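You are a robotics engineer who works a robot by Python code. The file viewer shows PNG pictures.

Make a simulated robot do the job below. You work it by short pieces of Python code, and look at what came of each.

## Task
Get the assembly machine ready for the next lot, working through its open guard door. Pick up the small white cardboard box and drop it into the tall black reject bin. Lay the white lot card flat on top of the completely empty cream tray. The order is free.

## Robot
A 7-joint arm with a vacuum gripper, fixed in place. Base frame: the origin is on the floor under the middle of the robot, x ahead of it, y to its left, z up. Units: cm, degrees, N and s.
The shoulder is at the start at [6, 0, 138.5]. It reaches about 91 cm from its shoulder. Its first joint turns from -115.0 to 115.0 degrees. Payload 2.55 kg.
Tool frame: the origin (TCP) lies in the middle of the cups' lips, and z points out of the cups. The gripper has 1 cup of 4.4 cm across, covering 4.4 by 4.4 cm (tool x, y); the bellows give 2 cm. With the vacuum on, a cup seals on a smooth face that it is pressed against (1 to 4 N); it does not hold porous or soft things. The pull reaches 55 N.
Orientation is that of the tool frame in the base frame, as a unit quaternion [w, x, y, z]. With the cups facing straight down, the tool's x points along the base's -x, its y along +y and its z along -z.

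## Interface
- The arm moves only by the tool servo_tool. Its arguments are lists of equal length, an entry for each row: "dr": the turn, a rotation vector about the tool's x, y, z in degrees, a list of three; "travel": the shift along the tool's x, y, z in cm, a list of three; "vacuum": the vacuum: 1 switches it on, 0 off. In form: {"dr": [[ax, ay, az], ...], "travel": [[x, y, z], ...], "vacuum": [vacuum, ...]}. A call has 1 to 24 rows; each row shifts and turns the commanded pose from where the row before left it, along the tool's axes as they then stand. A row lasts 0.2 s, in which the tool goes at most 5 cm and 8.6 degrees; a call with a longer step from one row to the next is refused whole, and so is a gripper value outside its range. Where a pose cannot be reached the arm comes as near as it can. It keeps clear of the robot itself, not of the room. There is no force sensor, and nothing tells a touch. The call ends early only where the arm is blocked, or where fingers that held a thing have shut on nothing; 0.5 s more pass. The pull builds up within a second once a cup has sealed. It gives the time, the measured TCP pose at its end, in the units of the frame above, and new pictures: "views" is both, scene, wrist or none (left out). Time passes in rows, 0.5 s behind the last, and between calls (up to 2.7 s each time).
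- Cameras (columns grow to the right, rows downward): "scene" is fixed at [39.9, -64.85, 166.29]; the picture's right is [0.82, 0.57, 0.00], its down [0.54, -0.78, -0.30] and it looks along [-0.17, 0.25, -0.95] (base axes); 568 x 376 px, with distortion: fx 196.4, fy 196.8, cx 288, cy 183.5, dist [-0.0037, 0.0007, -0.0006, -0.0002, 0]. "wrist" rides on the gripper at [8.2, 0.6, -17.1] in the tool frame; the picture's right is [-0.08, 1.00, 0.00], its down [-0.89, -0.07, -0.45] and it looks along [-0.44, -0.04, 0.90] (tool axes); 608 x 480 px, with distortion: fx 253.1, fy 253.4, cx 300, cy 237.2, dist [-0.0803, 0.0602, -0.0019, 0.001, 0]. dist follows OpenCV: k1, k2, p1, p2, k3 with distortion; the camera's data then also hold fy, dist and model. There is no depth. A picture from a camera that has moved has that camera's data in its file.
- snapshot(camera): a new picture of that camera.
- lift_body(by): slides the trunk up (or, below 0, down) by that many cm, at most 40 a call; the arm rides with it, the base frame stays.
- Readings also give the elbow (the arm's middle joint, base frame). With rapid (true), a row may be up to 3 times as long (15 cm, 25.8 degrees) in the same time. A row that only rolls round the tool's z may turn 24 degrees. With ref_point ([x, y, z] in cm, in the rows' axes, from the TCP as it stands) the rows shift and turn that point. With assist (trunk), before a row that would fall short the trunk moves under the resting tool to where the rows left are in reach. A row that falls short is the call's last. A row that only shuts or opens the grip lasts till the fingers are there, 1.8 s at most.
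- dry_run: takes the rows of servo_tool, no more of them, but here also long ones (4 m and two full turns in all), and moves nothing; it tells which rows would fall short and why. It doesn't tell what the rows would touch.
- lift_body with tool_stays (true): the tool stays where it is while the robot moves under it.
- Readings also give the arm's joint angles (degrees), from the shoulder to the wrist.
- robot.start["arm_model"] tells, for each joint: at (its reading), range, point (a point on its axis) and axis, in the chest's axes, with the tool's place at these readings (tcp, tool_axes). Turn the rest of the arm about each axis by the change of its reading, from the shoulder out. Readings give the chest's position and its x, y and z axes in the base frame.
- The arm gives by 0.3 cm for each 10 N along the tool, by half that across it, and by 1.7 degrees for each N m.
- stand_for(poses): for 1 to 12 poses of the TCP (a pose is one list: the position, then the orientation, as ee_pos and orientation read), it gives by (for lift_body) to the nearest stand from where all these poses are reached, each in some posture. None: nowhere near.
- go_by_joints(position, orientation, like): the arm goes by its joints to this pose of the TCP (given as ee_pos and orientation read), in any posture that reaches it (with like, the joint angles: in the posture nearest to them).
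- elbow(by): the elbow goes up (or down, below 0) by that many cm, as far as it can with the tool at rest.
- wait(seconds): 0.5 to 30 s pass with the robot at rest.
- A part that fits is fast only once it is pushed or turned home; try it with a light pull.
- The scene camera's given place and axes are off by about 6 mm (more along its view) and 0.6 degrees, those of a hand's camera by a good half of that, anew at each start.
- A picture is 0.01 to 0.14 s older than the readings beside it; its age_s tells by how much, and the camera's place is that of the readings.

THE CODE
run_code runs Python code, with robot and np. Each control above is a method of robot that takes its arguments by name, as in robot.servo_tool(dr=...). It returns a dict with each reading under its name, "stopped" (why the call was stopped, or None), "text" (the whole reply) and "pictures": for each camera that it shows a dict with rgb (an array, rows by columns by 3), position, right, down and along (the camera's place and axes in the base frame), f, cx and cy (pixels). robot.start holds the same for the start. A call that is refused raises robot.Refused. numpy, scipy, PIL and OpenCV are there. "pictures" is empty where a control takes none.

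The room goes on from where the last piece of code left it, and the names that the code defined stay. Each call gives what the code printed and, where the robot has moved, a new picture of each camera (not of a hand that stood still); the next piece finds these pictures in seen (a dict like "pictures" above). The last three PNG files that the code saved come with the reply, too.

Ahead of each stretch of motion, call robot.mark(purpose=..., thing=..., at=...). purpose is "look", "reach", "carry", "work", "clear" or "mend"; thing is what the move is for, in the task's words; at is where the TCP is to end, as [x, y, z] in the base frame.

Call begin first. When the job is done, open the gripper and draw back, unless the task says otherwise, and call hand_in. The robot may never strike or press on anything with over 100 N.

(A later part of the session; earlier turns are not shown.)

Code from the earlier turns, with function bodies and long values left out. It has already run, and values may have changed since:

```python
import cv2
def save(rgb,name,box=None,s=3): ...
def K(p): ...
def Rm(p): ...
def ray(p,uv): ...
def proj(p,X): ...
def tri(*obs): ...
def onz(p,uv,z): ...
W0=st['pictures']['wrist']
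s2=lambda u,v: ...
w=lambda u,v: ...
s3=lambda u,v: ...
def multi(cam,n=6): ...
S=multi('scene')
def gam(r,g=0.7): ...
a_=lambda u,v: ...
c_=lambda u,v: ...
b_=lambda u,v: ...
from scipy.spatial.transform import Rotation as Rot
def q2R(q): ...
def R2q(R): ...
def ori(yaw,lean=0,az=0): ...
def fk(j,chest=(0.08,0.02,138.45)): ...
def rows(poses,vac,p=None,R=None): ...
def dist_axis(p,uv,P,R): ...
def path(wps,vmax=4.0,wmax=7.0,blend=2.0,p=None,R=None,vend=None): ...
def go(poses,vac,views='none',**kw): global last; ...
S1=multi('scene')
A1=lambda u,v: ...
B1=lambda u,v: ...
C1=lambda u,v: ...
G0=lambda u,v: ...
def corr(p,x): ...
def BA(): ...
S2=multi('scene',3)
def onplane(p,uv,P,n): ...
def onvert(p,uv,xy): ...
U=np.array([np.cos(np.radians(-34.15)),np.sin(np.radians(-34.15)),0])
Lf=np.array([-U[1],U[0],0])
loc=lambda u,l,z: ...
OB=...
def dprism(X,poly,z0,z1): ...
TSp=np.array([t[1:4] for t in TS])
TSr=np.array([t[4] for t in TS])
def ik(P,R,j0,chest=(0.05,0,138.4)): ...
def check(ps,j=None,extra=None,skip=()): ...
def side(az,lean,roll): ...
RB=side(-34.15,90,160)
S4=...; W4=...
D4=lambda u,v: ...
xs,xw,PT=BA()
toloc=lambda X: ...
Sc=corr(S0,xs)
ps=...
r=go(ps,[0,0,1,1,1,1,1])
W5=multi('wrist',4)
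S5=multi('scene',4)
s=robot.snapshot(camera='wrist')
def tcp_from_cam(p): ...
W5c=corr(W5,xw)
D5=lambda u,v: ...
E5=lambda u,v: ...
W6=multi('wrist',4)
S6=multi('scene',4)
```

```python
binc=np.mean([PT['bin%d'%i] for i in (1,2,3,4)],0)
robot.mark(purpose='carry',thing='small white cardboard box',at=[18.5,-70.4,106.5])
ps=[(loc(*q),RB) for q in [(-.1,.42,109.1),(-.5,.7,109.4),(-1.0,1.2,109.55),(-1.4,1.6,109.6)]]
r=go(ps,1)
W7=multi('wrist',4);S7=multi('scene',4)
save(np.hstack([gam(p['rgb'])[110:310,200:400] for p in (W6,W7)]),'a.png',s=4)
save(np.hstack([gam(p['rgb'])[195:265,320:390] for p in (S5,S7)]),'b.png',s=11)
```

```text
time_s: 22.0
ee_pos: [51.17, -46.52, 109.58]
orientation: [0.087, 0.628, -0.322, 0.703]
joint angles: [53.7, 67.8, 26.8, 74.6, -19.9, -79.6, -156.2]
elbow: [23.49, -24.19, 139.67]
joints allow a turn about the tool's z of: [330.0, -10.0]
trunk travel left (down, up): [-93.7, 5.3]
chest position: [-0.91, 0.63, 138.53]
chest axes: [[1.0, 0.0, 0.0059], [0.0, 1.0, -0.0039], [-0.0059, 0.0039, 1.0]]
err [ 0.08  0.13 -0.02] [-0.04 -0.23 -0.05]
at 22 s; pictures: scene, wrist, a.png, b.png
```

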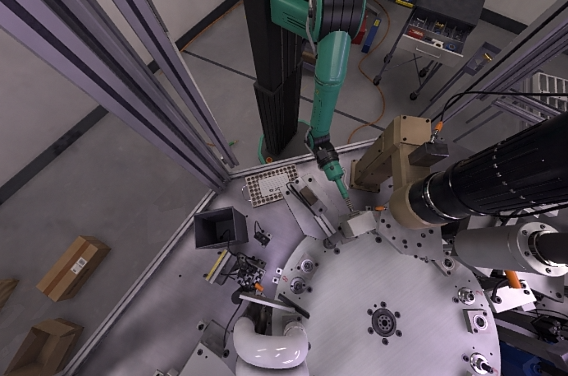

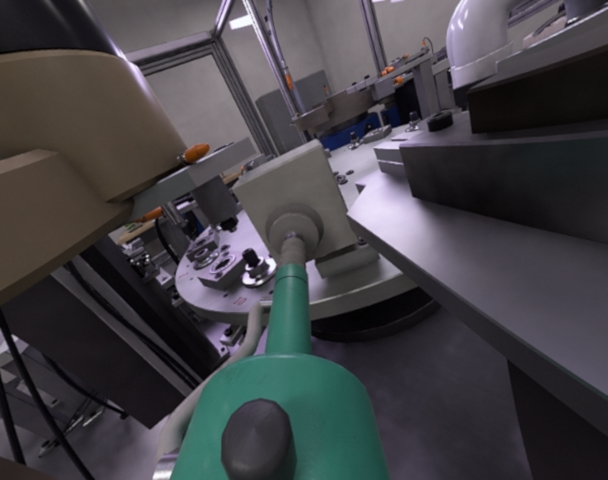

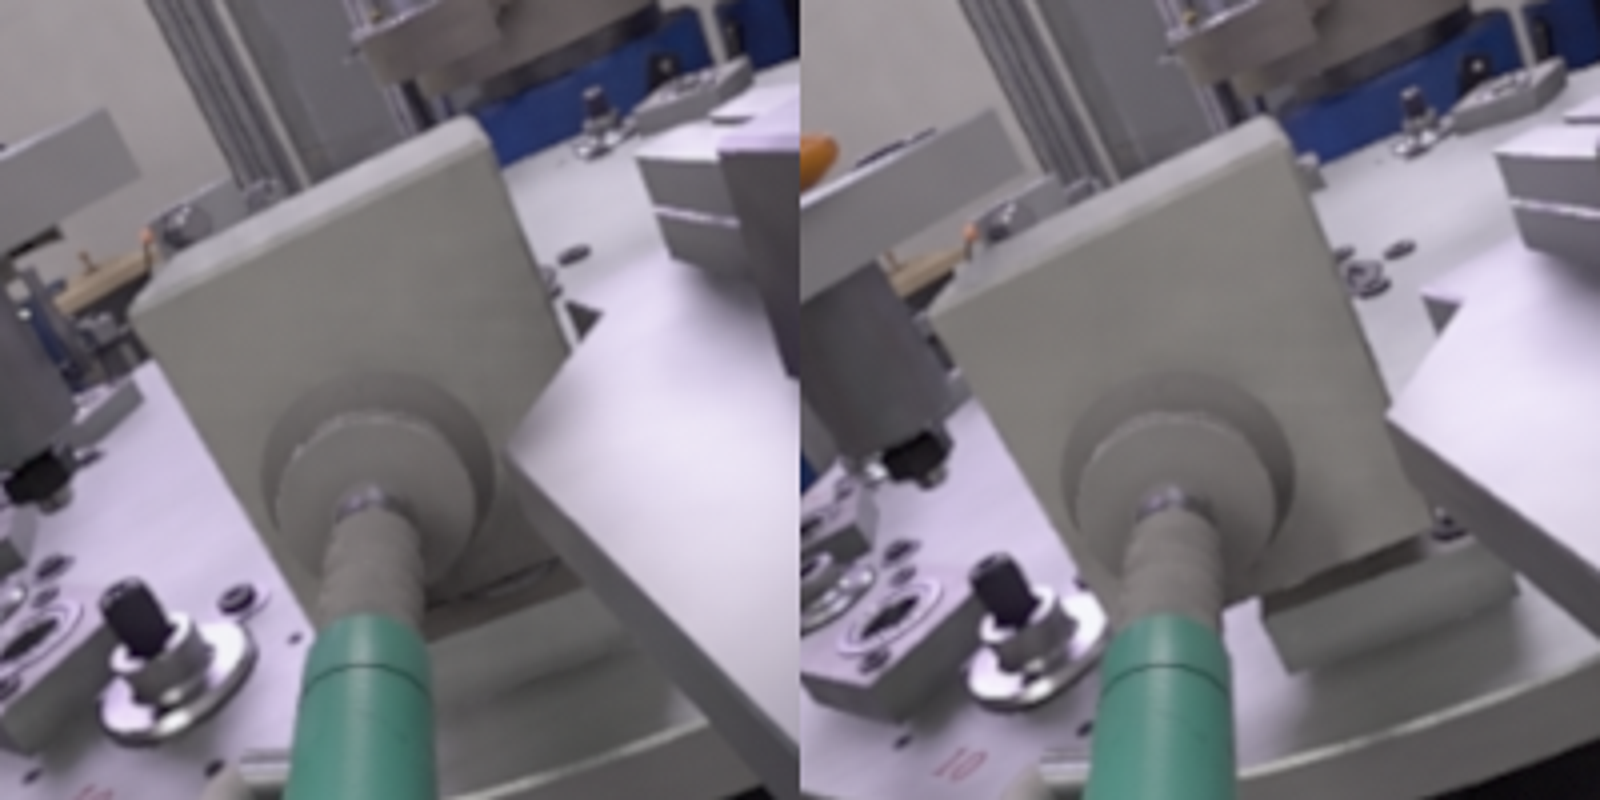

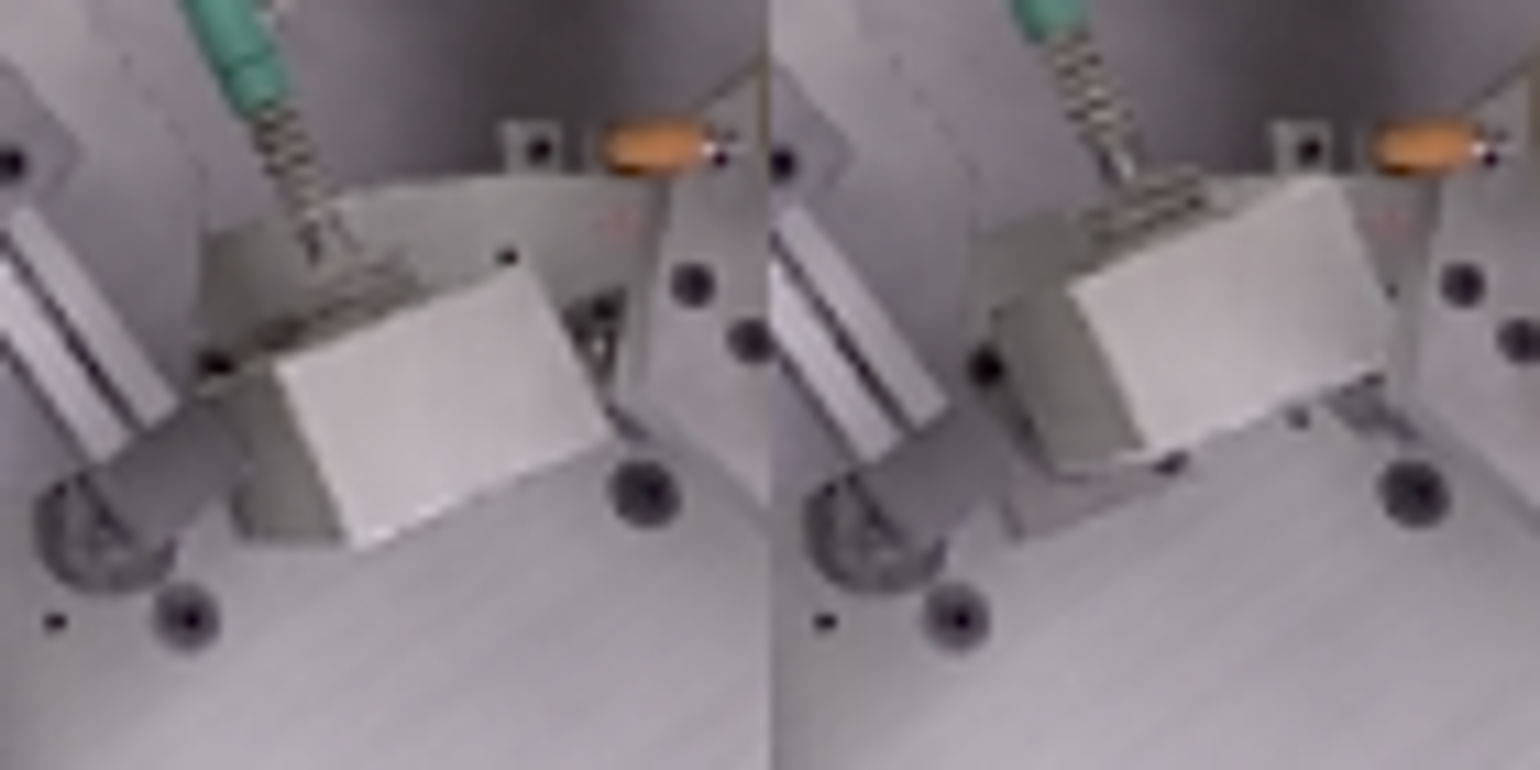

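```python
g=np.array([u*U+l*Lf+[0,0,z] for u in np.linspace(0,4.55,4) for l in np.linspace(-4.06,2.76,6) for z in np.linspace(-3.1,4.9,7)])
BX=RB.inv().apply(g);bc=BX.mean(0)
RN=side(-80,90,160)
Pb=binc-RN.apply(bc);print(Pb,binc)
wps=[(loc(-3.6,3.1,109.6),RB),(loc(-7.5,3.0,110),RB),(loc(-9.5,1.8,115),RB),(loc(-11,-1,120),side(-38,90,160)),([34,-55,121],side(-56,90,160)),([23,-66.5,120.5],side(-74,90,160)),([Pb[0],Pb[1],117],RN),([Pb[0],Pb[1],110.5],RN)]
ps=path(wps,blend=1.0,vmax=3.5,wmax=6)
check(ps,extra=BX)
print(len(ps),robot.dry_run(**rows(ps,1))['text'])
```

```text
[ 18.50924052 -70.30786205 102.83507586] [ 18.26416508 -72.66117101 103.73507586]
[ 50.6 -45.4 109.6] [  54.   66.   27.   80.  -20.  -83. -158.] 0.0 [(1.1, 'pressplate', 'BOX'), (1.4, 'sensorplate', 'BOX')]
[ 48.9 -43.5 109.7] [  54.   64.   27.   86.  -20.  -88. -159.] 0.0 [(1.0, 'pressplate', 'BOX'), (1.3, 'sensorplate', 'BOX')]
[ 46.5 -42.1 110.8] [  56.   62.   27.   93.  -22.  -92. -161.] 0.0 [(1.0, 'sensorplate', 'BOX'), (1.7, 'press', 'BOX')]
[ 45.1 -42.  113.8] [  58.   56.   27.   99.  -24.  -92. -161.] 0.0 [(0.2, 'sensorplate', 'BOX'), (2.5, 'press', 'BOX')]
[ 43.5 -42.4 116.7] [  60.   50.   27.  105.  -25.  -92. -161.] 0.0 [(2.3, 'sensorplate', 'BOX'), (3.5, 'sensor', 'BOX')]
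[ 41.9 -43.4 119.4] [  62.   45.   27.  109.  -24.  -91. -160.] 0.0 [(2.3, 'sensor', 'BOX'), (5.0, 'sensorplate', 'BOX')]
[ 40.1 -45.8 120.2] [  64.   43.   27.  109.  -22.  -89. -160.] 0.0 [(2.1, 'sensor', 'BOX'), (5.8, 'sensorplate', 'BOX')]
[ 38.3 -48.6 120.4] [  65.   43.   27.  107.  -19.  -87. -159.] 0.0 [(2.3, 'sensor', 'BOX'), (5.9, 'sensorplate', 'ej')]
[ 36.4 -51.4 120.7] [  67.   43.   27.  105.  -17.  -85. -159.] 0.0 [(2.6, 'sensor', 'BOX'), (5.5, 'sensorplate', 'ej')]
[ 34.5 -54.2 120.9] [  68.   43.   27.  103.  -14.  -83. -158.] 0.0 [(2.8, 'sensor', 'BOX'), (5.6, 'sensorplate', 'ej')]
[ 32.4 -56.7 120.9] [  70.   44.   27.  100.  -12.  -81. -158.] 0.0 [(4.2, 'sensor', 'BOX'), (5.7, 'sensorplate', 'ej')]
[ 30.  -59.1 120.8] [  72.   45.   27.   97.  -10.  -79. -158.] 0.0 [(5.5, 'sensor', 'ej'), (5.9, 'sensorplate', 'ej')]
[ 27.7 -61.6 120.7] [  74.   46.   27.   94.   -8.  -77. -158.] 0.0 [(6.0, 'sensorplate', 'ej'), (6.2, 'sensor', 'ej')]
[ 25.4 -64.  120.6] [  75.   47.   27.   91.   -6.  -74. -158.] 0.0 [(6.4, 'sensorplate', 'ej'), (7.4, 'sensor', 'ej')]
[ 23.1 -66.4 120.3] [  77.   49.   27.   86.   -3.  -72. -159.] 0.0 [(7.3, 'sensorplate', 'ej'), (8.5, 'doorpost', 'cam')]
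[ 20.9 -68.3 118.8] [  78.   53.   27.   81.   -2.  -70. -159.] 0.0 [(7.0, 'doorpost', 'cam'), (7.4, 'yellow', 'BOX')]
[ 18.9 -70.  117. ] [  80.   57.   26.   76.   -0.  -69. -160.] 0.0 [(5.6, 'doorpost', 'cam'), (6.1, 'yellow', 'BOX')]
[ 18.5 -70.3 113.9] [  80.   63.   26.   70.   -0.  -70. -160.] 0.0 [(4.4, 'yellow', 'BOX'), (5.3, 'doorpost', 'cam')]
[ 18.5 -70.3 111.6] [  80.   67.   26.   67.    0.  -70. -160.] 0.0 [(4.0, 'yellow', 'BOX'), (4.4, 'bin', 'BOX')]
[ 18.5 -70.3 110.5] [  80.   69.   26.   65.    0.  -70. -160.] 0.0 [(3.3, 'bin', 'BOX'), (4.0, 'yellow', 'BOX')]
20 every row is in reach
at 22 s; pictures: scene, wrist
```

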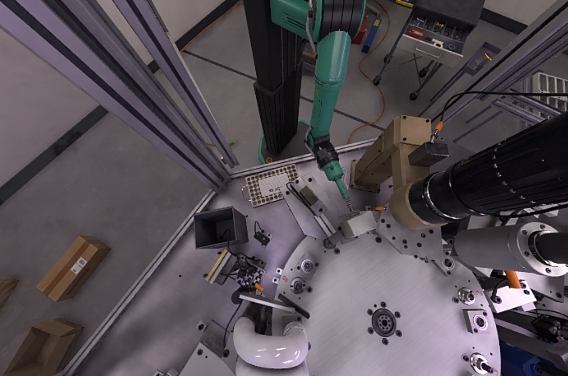

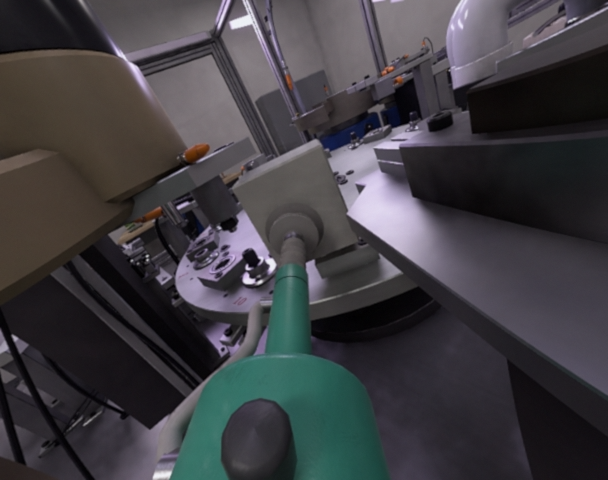

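```python
W0c=corr(W0,xw)
cab=tri((Sc,s2(642,324)),(W0c,c_(686,256)));print('cable',cab)
wps=[(loc(-3.8,3.3,109.55),RB),(loc(-8.5,3.4,109.8),RB),(loc(-10.5,3.0,115.5),RB),(loc(-11.5,-.5,121.5),side(-38,90,160)),([34,-55,123],side(-56,90,160)),([23,-66.5,122],side(-74,90,160)),([Pb[0],Pb[1],117.5],RN),([Pb[0],Pb[1],110],RN)]
ps=path(wps,blend=1.0,vmax=3.5,wmax=6)
check(ps,extra=BX)
mn=min(dprism(R.apply(BX)+P,*v).min() for P,R in ps for v in OB.values())
d=robot.dry_run(**rows(ps,1))['text'];print(len(ps),d,mn)
if d.startswith('every') and mn>0.9 and cab[0][2]<116.5:
    r=go(ps,1)
    W8=multi('wrist',4);S8=multi('scene',4)
    save(gam(W8['rgb']),'a.png',s=2.5)
    save(gam(S8['rgb']),'b.png',box=(170,170,290,280),s=10)
```

```text
cable (array([ 30.26, -50.92, 114.18]), [[-0.1, 0.0], [0.1, 0.1]])
[ 50.6 -45.4 109.6] [  54.   66.   27.   80.  -20.  -84. -158.] 0.0 [(1.1, 'pressplate', 'BOX'), (1.4, 'sensorplate', 'BOX')]
[ 49.1 -43.2 109.6] [  54.   65.   27.   86.  -20.  -88. -159.] 0.0 [(1.1, 'pressplate', 'BOX'), (1.5, 'sensorplate', 'BOX')]
[ 46.5 -41.4 110.1] [  56.   63.   27.   93.  -22.  -93. -161.] 0.0 [(1.7, 'sensorplate', 'BOX'), (2.2, 'press', 'BOX')]
[ 45.2 -40.7 113. ] [  57.   57.   27.  100.  -23.  -94. -162.] 0.0 [(1.4, 'sensorplate', 'BOX'), (2.1, 'press', 'BOX')]
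[ 44.  -40.7 116.1] [  58.   51.   27.  106.  -24.  -94. -162.] 0.0 [(2.0, 'sensorplate', 'BOX'), (3.2, 'press', 'BOX')]
[ 42.7 -41.8 119.1] [  60.   45.   27.  110.  -24.  -92. -161.] 0.0 [(3.9, 'sensor', 'BOX'), (4.7, 'sensorplate', 'BOX')]
[ 41.2 -43.3 121.4] [  62.   40.   27.  112.  -23.  -90. -160.] 0.0 [(3.7, 'sensor', 'BOX'), (6.0, 'conn', 'BOX')]
[ 39.4 -46.2 121.9] [  64.   40.   27.  111.  -21.  -88. -159.] 0.0 [(3.8, 'sensor', 'BOX'), (7.5, 'sensorplate', 'BOX')]
[ 37.6 -49.1 122.3] [  66.   39.   27.  109.  -19.  -86. -159.] 0.0 [(4.2, 'sensor', 'BOX'), (7.2, 'sensorplate', 'ej')]
[ 35.9 -52.  122.6] [  67.   39.   27.  107.  -16.  -83. -158.] 0.0 [(4.5, 'sensor', 'BOX'), (7.1, 'sensorplate', 'ej')]
[ 34.  -54.9 122.9] [  69.   39.   27.  104.  -13.  -81. -158.] 0.0 [(4.9, 'sensor', 'BOX'), (7.2, 'sensorplate', 'ej')]
[ 31.7 -57.4 122.8] [  71.   40.   27.  101.  -11.  -79. -158.] 0.0 [(5.9, 'sensor', 'ej'), (7.3, 'sensorplate', 'ej')]
[ 29.3 -59.9 122.6] [  73.   42.   27.   98.   -9.  -77. -158.] 0.0 [(6.3, 'sensor', 'ej'), (7.3, 'sensorplate', 'ej')]
[ 27.  -62.4 122.4] [  74.   43.   27.   95.   -7.  -75. -158.] 0.0 [(7.1, 'sensor', 'ej'), (7.3, 'sensorplate', 'ej')]
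[ 24.6 -64.8 122.1] [  76.   45.   27.   91.   -5.  -72. -159.] 0.0 [(7.7, 'sensorplate', 'ej'), (8.4, 'sensor', 'ej')]
[ 22.3 -67.1 121.3] [  77.   48.   27.   86.   -3.  -70. -159.] 0.0 [(8.0, 'doorpost', 'cam'), (8.4, 'sensorplate', 'ej')]
[ 20.2 -68.9 119.2] [  79.   52.   27.   81.   -1.  -69. -160.] 0.0 [(6.5, 'doorpost', 'cam'), (7.8, 'yellow', 'BOX')]
[ 18.6 -70.2 116.8] [  80.   57.   26.   75.   -0.  -69. -160.] 0.0 [(5.4, 'doorpost', 'cam'), (6.2, 'yellow', 'BOX')]
[ 18.5 -70.3 113.4] [  80.   63.   26.   70.   -0.  -70. -160.] 0.0 [(4.3, 'yellow', 'BOX'), (5.3, 'doorpost', 'cam')]
[ 18.5 -70.3 111.1] [  80.   68.   26.   66.    0.  -70. -160.] 0.0 [(3.9, 'bin', 'BOX'), (4.0, 'yellow', 'BOX')]
[ 18.5 -70.3 110. ] [  80.   70.   26.   64.    0.  -70. -160.] 0.0 [(2.8, 'bin', 'BOX'), (4.0, 'yellow', 'BOX')]
21 every row is in reach 1.121602241514708
time_s: 26.7
ee_pos: [18.59, -70.22, 109.99]
orientation: [0.356, 0.452, -0.541, 0.613]
joint angles: [79.6, 72.7, 23.5, 62.7, 0.6, -68.9, -160.2]
elbow: [11.51, -29.65, 137.79]
joints allow a turn about the tool's z of: [330.0, -10.0]
trunk travel left (down, up): [-93.7, 5.3]
chest position: [-0.27, 0.88, 138.37]
chest axes: [[1.0, 0.0, 0.0016], [0.0, 1.0, -0.0066], [-0.0016, 0.0066, 1.0]]
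err [ 0.08  0.09 -0.01] [-0.32 -0.03 -0.27]
at 27 s; pictures: scene, wrist, a.png, b.png
```

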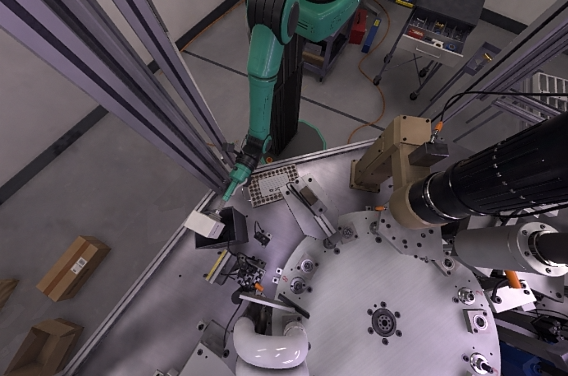

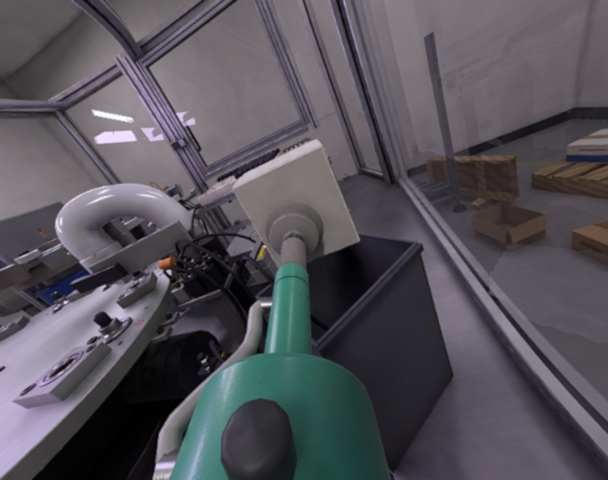

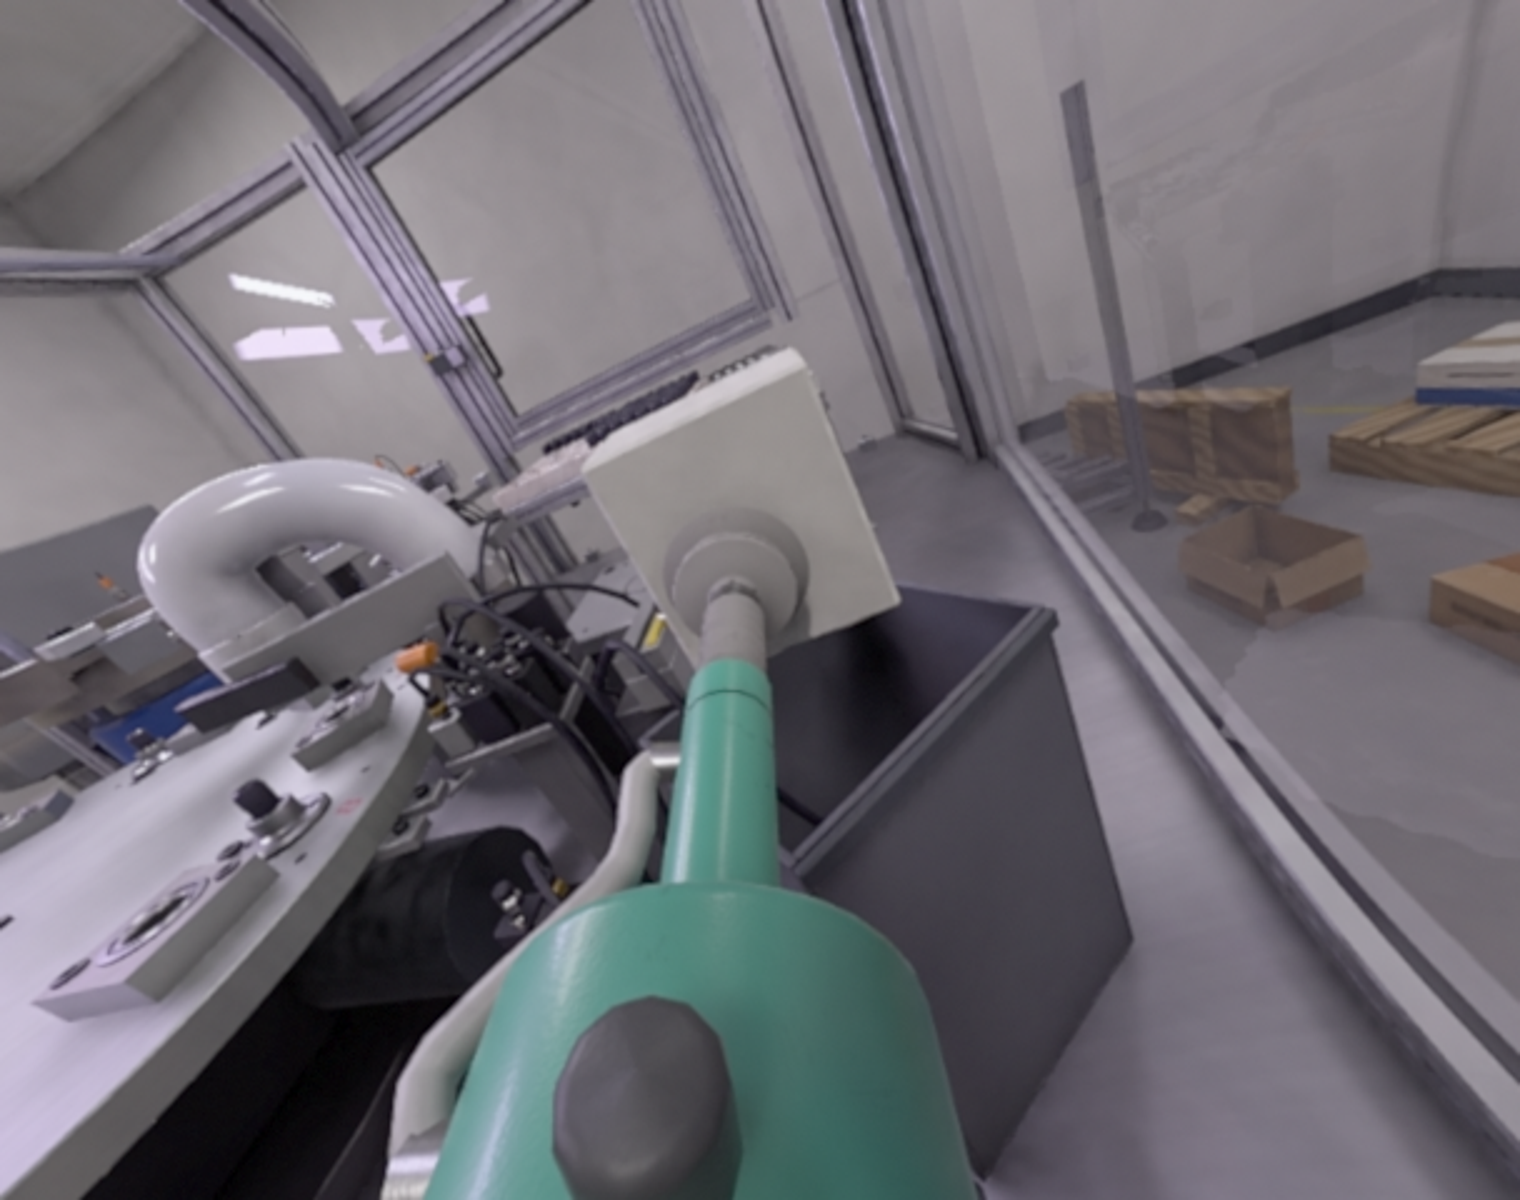

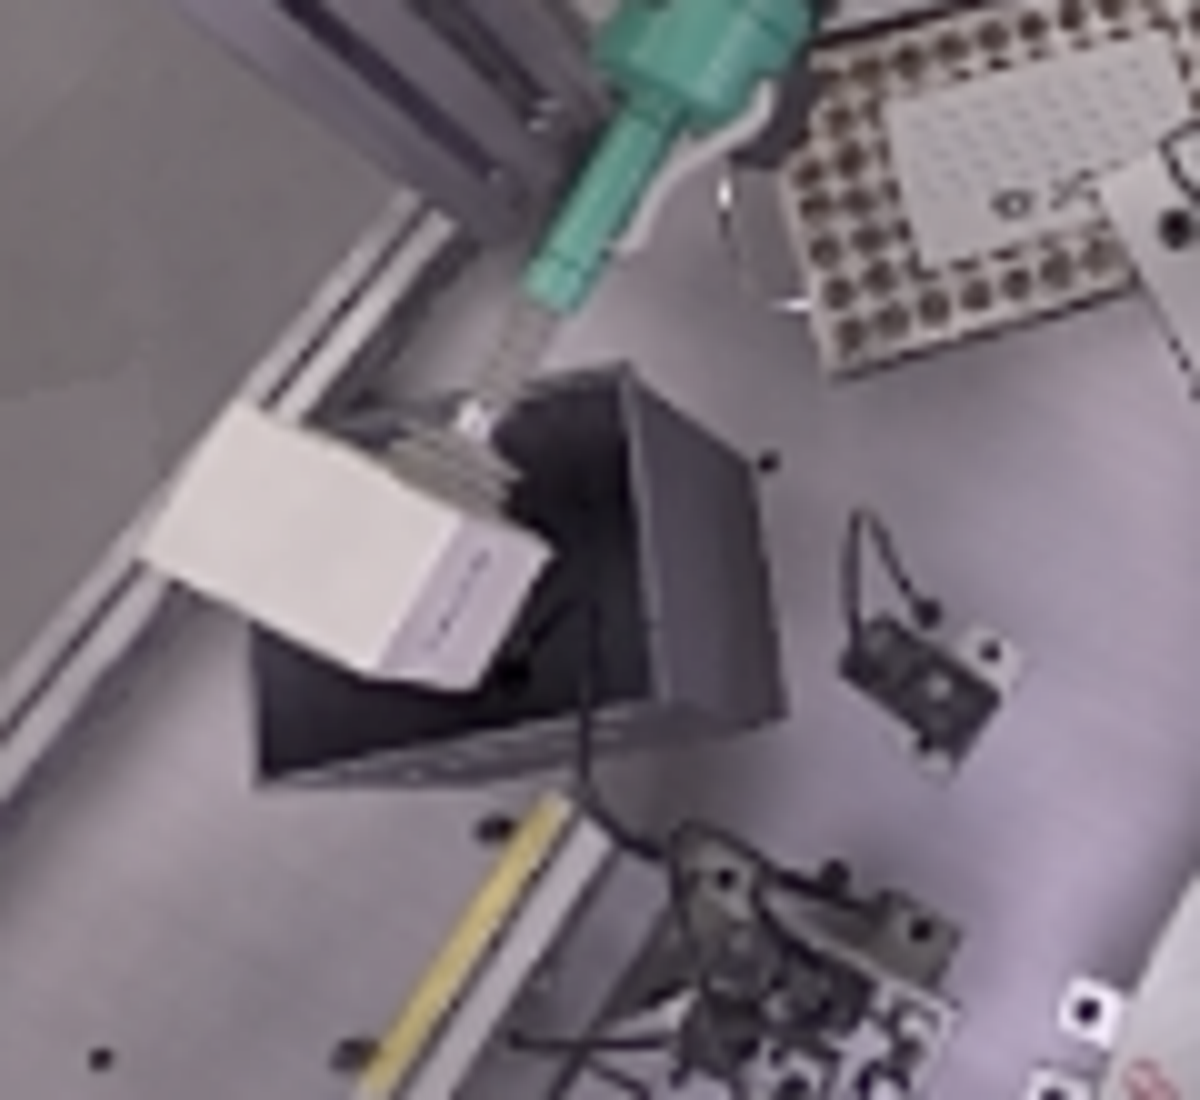

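```python
F8=lambda u,v:np.array([u/10+170-.5,v/10+170-.5])
W8c=corr(W8,xw)
print('bin1',tri((Sc,s2(85,512)),(W0c,w(75,430)),(W8c,w(1056,610))))
print('bin2',tri((Sc,s2(318,458)),(W0c,w(270,543)),(W8c,w(797,868))))
print('bin3',tri((Sc,s2(335,672)),(W0c,w(220,640)),(W8c,w(640,742))))
print('bin4',onz(Sc,F8(255,785),103.7))
P=np.array(r['ee_pos']);R=q2R(r['orientation'])
top=np.array([onz(Sc,F8(*q),P[2]+4.87) for q in [(242,398),(462,515),(367,675),(141,556)]]);print(top,top.mean(0),R.apply(bc)+P)
poly=np.array([PT['bin%d'%i][:2] for i in (1,2,3,4)],np.float32)
print([round(cv2.pointPolygonTest(poly,(float(x[0]),float(x[1])),True),2) for x in top])
Sl=np.array([(660,855),(620,835),(588,795),(583,720),(590,650),(590,600),(570,600),(540,630),(512,675)],float)
Sl=np.concatenate([np.linspace(Sl[i],Sl[i+1],12) for i in range(len(Sl)-1)])
for cam,q in [(W8c,(615,645)),(W8c,(650,668)),(W8c,(680,700)),(W8c,(782,795)),(W8c,(818,822)),(W0c,(200,612)),(W0c,(230,578)),(W0c,(252,550))]:
    c=[tri((cam,w(*q)),(Sc,F8(*s))) for s in Sl];e=[np.abs(x[1]).sum() for x in c];print(q,c[int(np.argmin(e))])
save(gam(W8['rgb']),'a.png',box=(180,110,350,230),s=8)
```

```text
bin1 (array([ 10.1 , -73.61, 103.39]), [[-0.4, -0.2], [0.3, -1.0], [-3.0, 0.4]])
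bin2 (array([ 18.58, -64.31, 103.91]), [[-0.1, 0.0], [0.6, -0.2], [-0.7, -0.9]])
bin3 (array([ 26.4 , -72.11, 103.53]), [[0.7, -0.1], [0.3, 0.1], [1.5, -1.9]])
bin4 [ 17.58 -80.65 103.7 ]
[[ 14.63 -70.84 114.86]
 [ 21.33 -69.83 114.86]
 [ 22.02 -74.19 114.86]
 [ 15.33 -75.31 114.86]] [ 18.3275 -72.5425 114.86  ] [ 18.33347102 -72.56713994 110.90282637]
[1.41, 1.92, 1.61, 2.16]
(615, 645) (array([ 24.1 , -70.67, 108.69]), [[0.1, -0.1], [0.0, -0.0]])
(650, 668) (array([ 25.89, -74.44, 105.3 ]), [[0.0, 0.0], [-0.0, -0.0]])
(680, 700) (array([ 23.31, -71.13, 105.49]), [[0.0, -0.0], [0.0, -0.0]])
(782, 795) (array([ 24.79, -76.99,  94.14]), [[-0.1, 0.1], [-0.1, 0.0]])
(818, 822) (array([ 23.88, -77.4 ,  91.25]), [[0.0, -0.0], [0.0, -0.0]])
(200, 612) (array([ 25.15, -75.49, 100.72]), [[-0.0, -0.0], [0.0, -0.0]])
(230, 578) (array([ 24.35, -76.53,  95.7 ]), [[-0.0, -0.0], [0.0, -0.0]])
(252, 550) (array([ 23.4 , -77.28,  91.41]), [[0.1, 0.0], [-0.0, -0.0]])
at 27 s; pictures: a.png
```

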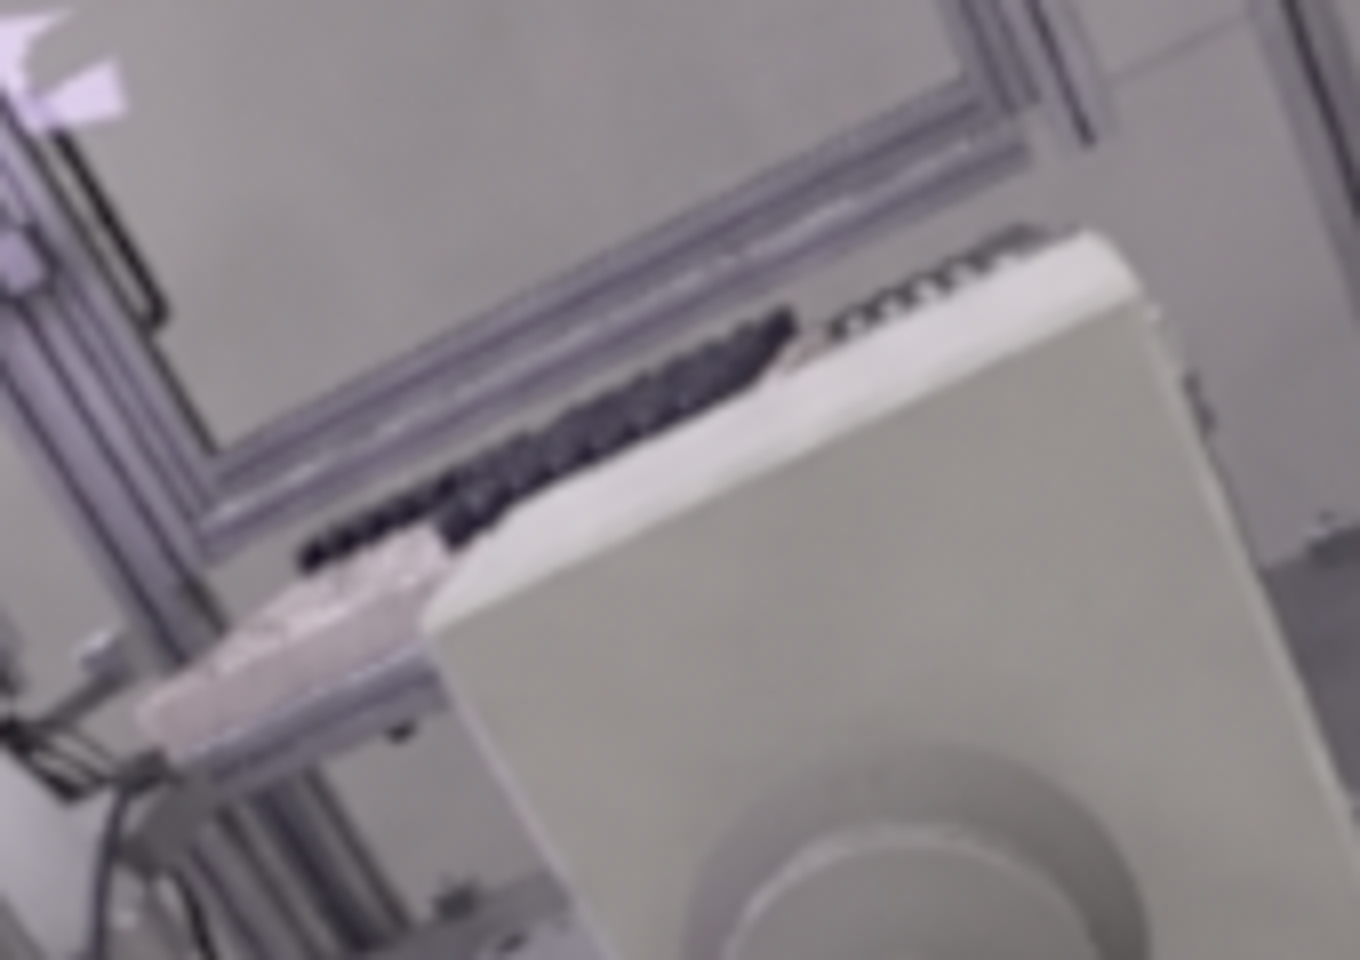

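```python
Q=np.array([18.4,-70.5])
ps=[(np.array([*Q,z]),RN) for z in (108.8,107.2,106.3,106.1,106.1,106.1)]
print(robot.dry_run(**rows(ps,1))['text'])
r=go(ps,[1,1,1,1,1,0])
```

```text
every row is in reach
time_s: 29.3
ee_pos: [18.52, -70.7, 106.0]
orientation: [0.354, 0.453, -0.542, 0.614]
joint angles: [79.8, 79.7, 22.7, 57.2, 0.4, -69.8, -160.1]
elbow: [11.37, -29.56, 134.21]
joints allow a turn about the tool's z of: [330.0, -10.0]
trunk travel left (down, up): [-93.7, 5.3]
chest position: [0.0, -0.07, 138.6]
chest axes: [[1.0, 0.0, 0.0003], [0.0, 1.0, 0.0011], [-0.0003, -0.0011, 1.0]]
err [ 0.12 -0.2  -0.1 ] [-0.16 -0.18 -0.08]
at 29 s; pictures: scene, wrist
```

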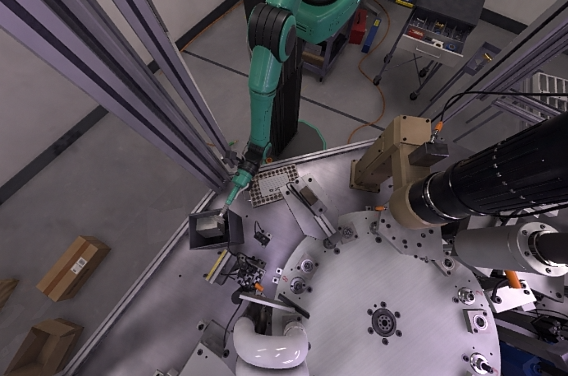

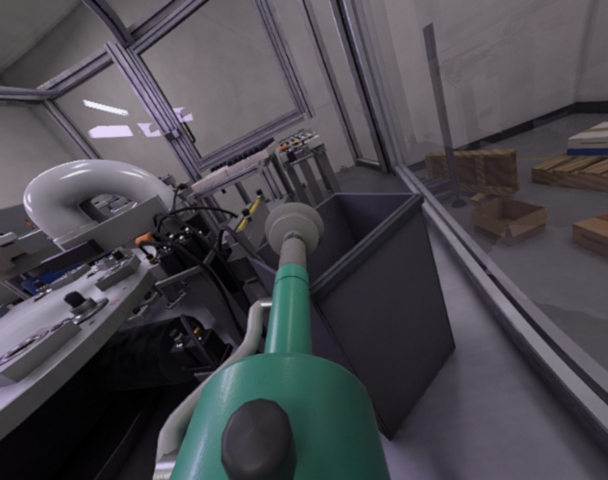

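```python
W9=multi('wrist',4);S9=multi('scene',6)
save(gam(W9['rgb'],.6),'a.png',s=2.5)
save(np.hstack([gam(p['rgb'],.5)[190:270,175:260] for p in (S,S9)]),'b.png',s=10)
```

```text
at 29 s; pictures: a.png, b.png
```

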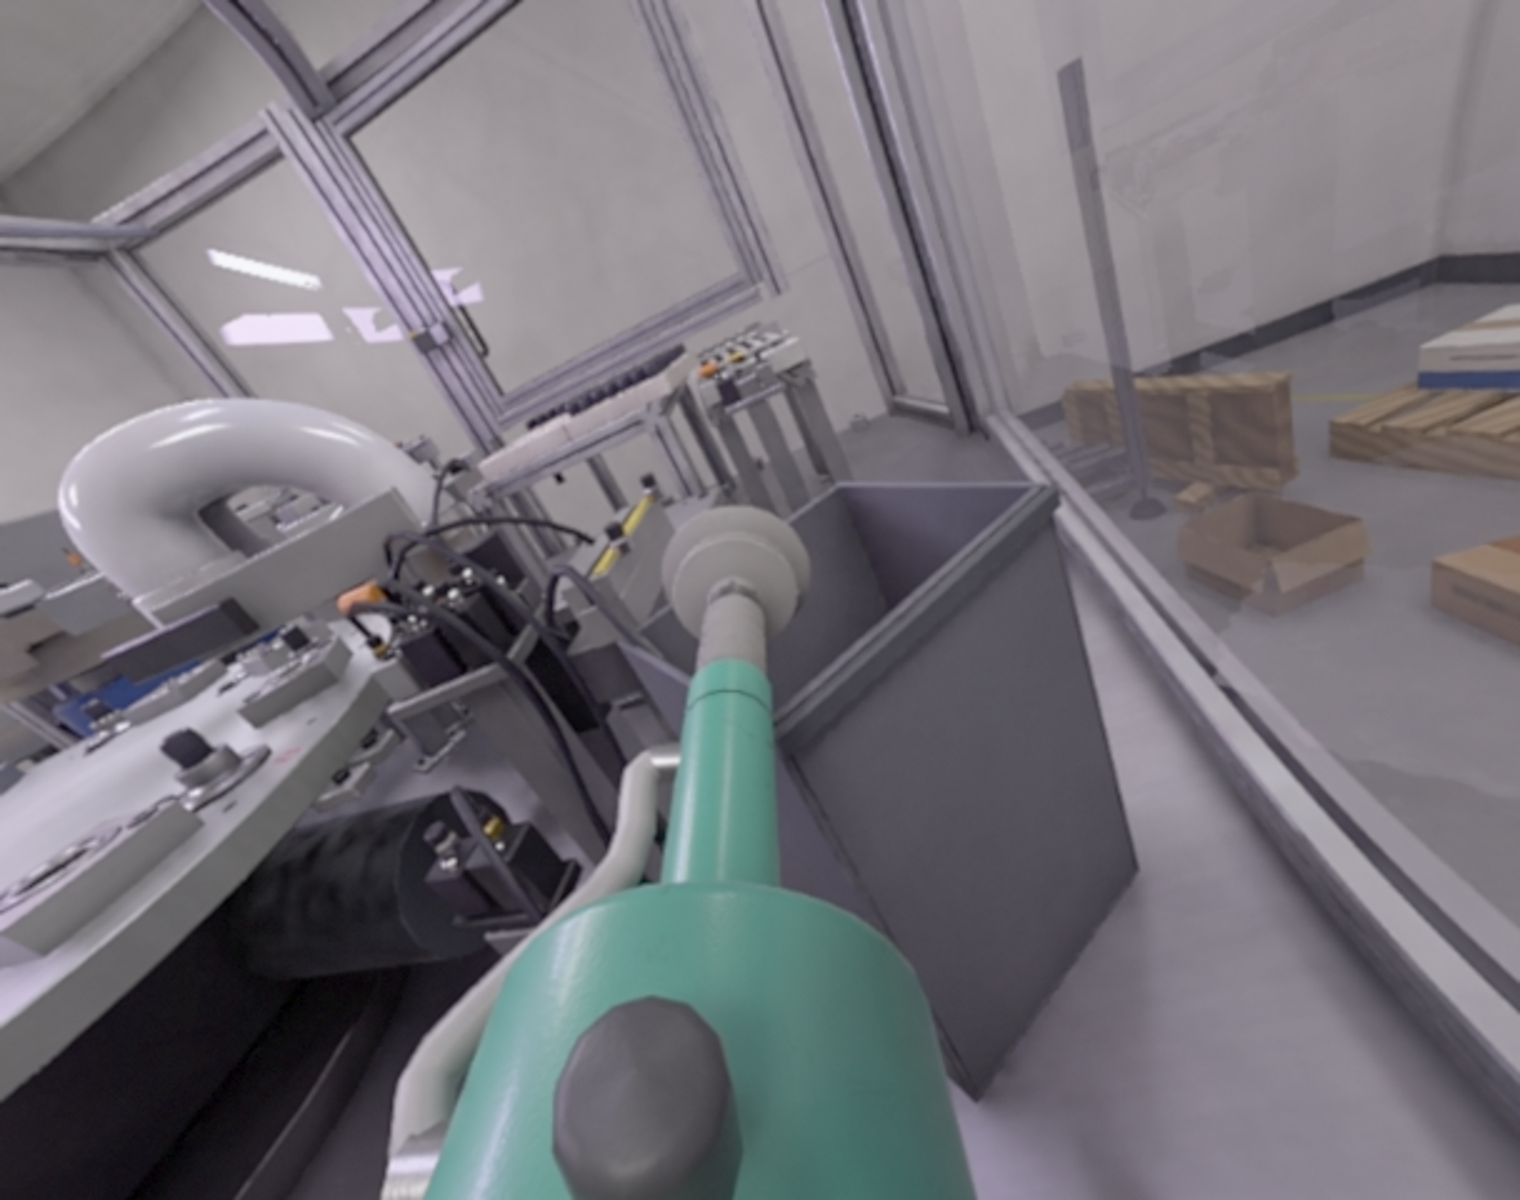

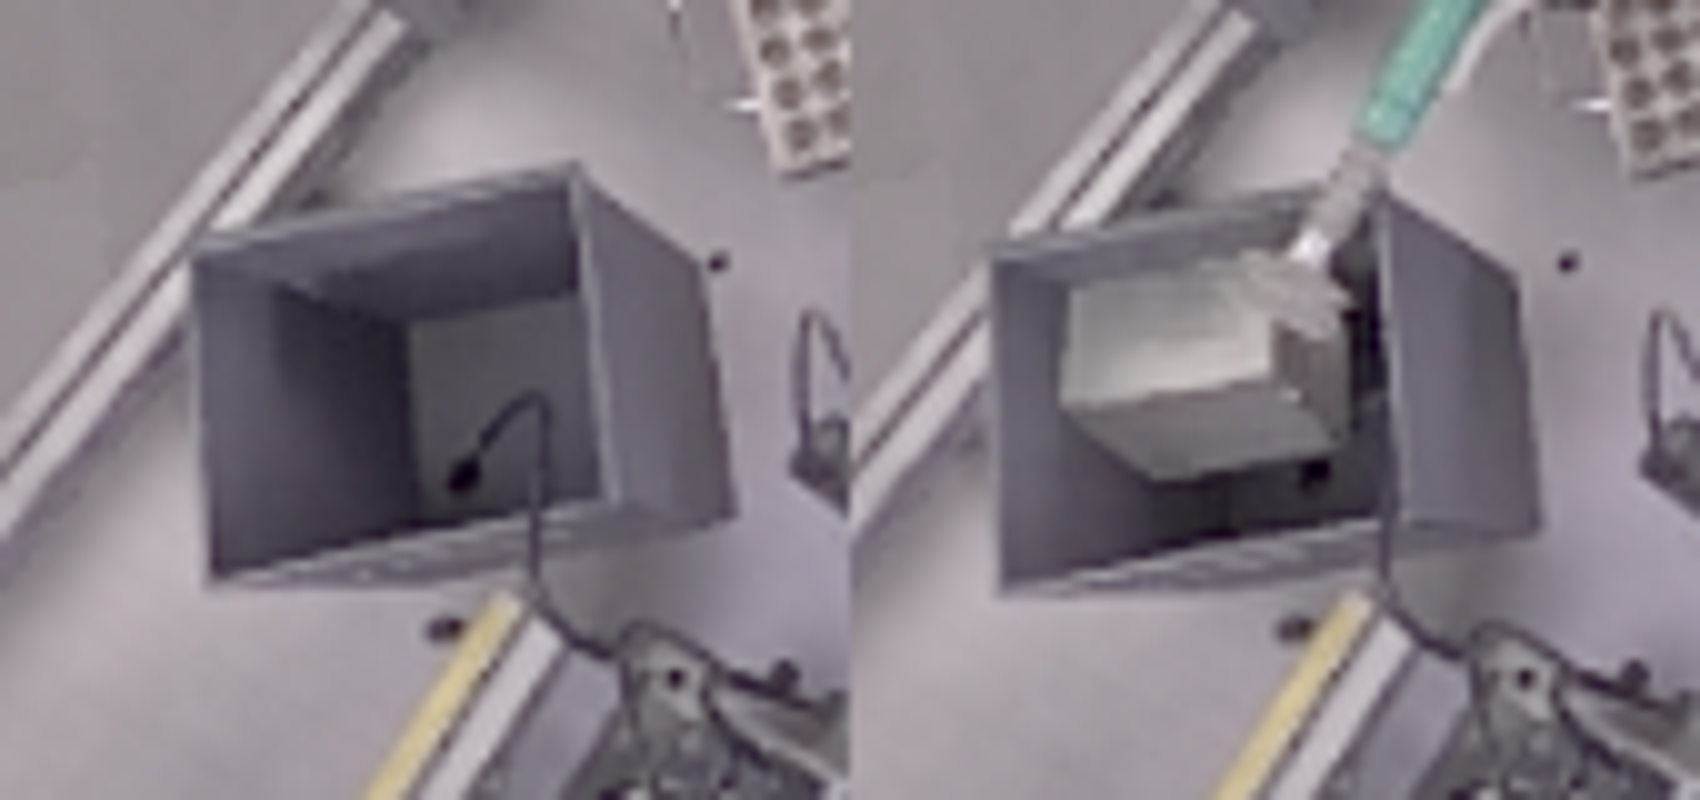

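```python
H=lambda u,v:np.array([(u%850)/10+175-.5,v/10+190-.5])
a=np.array([onz(Sc,H(*q),103.7) for q in [(190,250),(578,162),(612,515),(207,585)]]);b=np.array([onz(Sc,H(*q),103.7) for q in [(990,248),(1378,178),(1400,530),(1000,595)]])
print('bin shift',(b-a).round(1),(b-a).mean(0))
ps=path([([18.4,-70.2,111],RN),([18.8,-60,116],side(-78,72,160)),([19,-47,120],side(-74.5,50,160))],blend=1.2)
check(ps)
d=robot.dry_run(**rows(ps,0))['text'];print(len(ps),d)
mn=min((dprism(R.apply(TSp)+P,*OB[k])-TSr).min() for P,R in ps for k in ('doorpost','sensorplate','sensor'))
if d.startswith('every') and mn>3:
    robot.mark(purpose='clear',thing='small white cardboard box',at=[19,-47,120])
    r=go(ps,0)
    W10=multi('wrist',4);S10=multi('scene',6)
    save(gam(W10['rgb'],.6),'a.png',s=2.5)
    save(gam(S10['rgb'],.6),'b.png',box=(170,130,400,290),s=6)
    save(np.clip(np.abs(S10['rgb']-S['rgb'])*4,0,255),'c.png',s=2.5)
```

```text
bin shift [[-1.3 -0.9  0. ]
 [-1.  -1.3  0. ]
 [-1.3 -1.4  0. ]
 [-1.2 -1.2  0. ]] [-1.19   -1.1975  0.    ]
[ 18.4 -70.4 107.6] [  80.   76.   23.   61.   -0.  -70. -160.] 0.0 [(1.3, 'bin', 'cup'), (5.2, 'doorpost', 'cam')]
[ 18.4 -70.  110.3] [  80.   70.   23.   68.   -0.  -71. -160.] 0.0 [(4.1, 'bin', 'cup'), (5.2, 'doorpost', 'cam')]
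[ 18.5 -67.4 112.4] [  80.   61.   23.   81.   -0.  -70. -160.] 0.0 [(5.6, 'doorpost', 'cam'), (6.1, 'bin', 'cup')]
[ 18.6 -64.1 114. ] [  79.   51.   23.   94.   -0.  -67. -160.] 0.0 [(6.1, 'doorpost', 'cam'), (7.8, 'bin', 'cup')]
[ 18.8 -60.9 115.6] [  78.   42.   23.  104.   -0.  -62. -160.] 0.0 [(6.5, 'doorpost', 'cam'), (10.4, 'bin', 'cup')]
[ 18.8 -57.4 116.8] [  78.   33.   23.  112.   -0.  -56. -160.] 0.0 [(7.2, 'doorpost', 'cam'), (9.9, 'sensorplate', 'cup')]
[ 18.9 -54.  117.9] [  77.   24.   23.  119.   -0.  -48. -160.] 0.0 [(8.2, 'doorpost', 'cam'), (9.7, 'sensorplate', 'cup')]
[ 18.9 -50.5 118.9] [  76.   16.   23.  124.   -1.  -39. -160.] 0.0 [(9.3, 'doorpost', 'cam'), (10.8, 'sensorplate', 'cup')]
[ 19.  -48.2 119.6] [  75.   10.   23.  127.   -1.  -32. -160.] 0.0 [(10.2, 'doorpost', 'cam'), (11.9, 'sensor', 'cup')]
[ 19. -47. 120.] [  75.    7.   23.  129.   -1.  -29. -160.] 0.0 [(10.6, 'doorpost', 'cam'), (12.4, 'sensor', 'cup')]
10 every row is in reach
time_s: 31.9
ee_pos: [19.11, -47.05, 119.97]
orientation: [-0.193, -0.615, 0.664, -0.377]
joint angles: [74.5, 5.9, 25.7, 126.8, -0.1, -28.6, -160.0]
elbow: [9.46, -12.3, 165.71]
joints allow a turn about the tool's z of: [330.0, -10.0]
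trunk travel left (down, up): [-93.7, 5.3]
chest position: [-0.01, -0.06, 138.52]
chest axes: [[1.0, 0.0, 0.0004], [0.0, 1.0, 0.0002], [-0.0004, -0.0002, 1.0]]
err [ 0.11 -0.05 -0.03] [-0.13 -0.1   0.14]
at 32 s; pictures: scene, wrist, a.png, b.png, c.png
```

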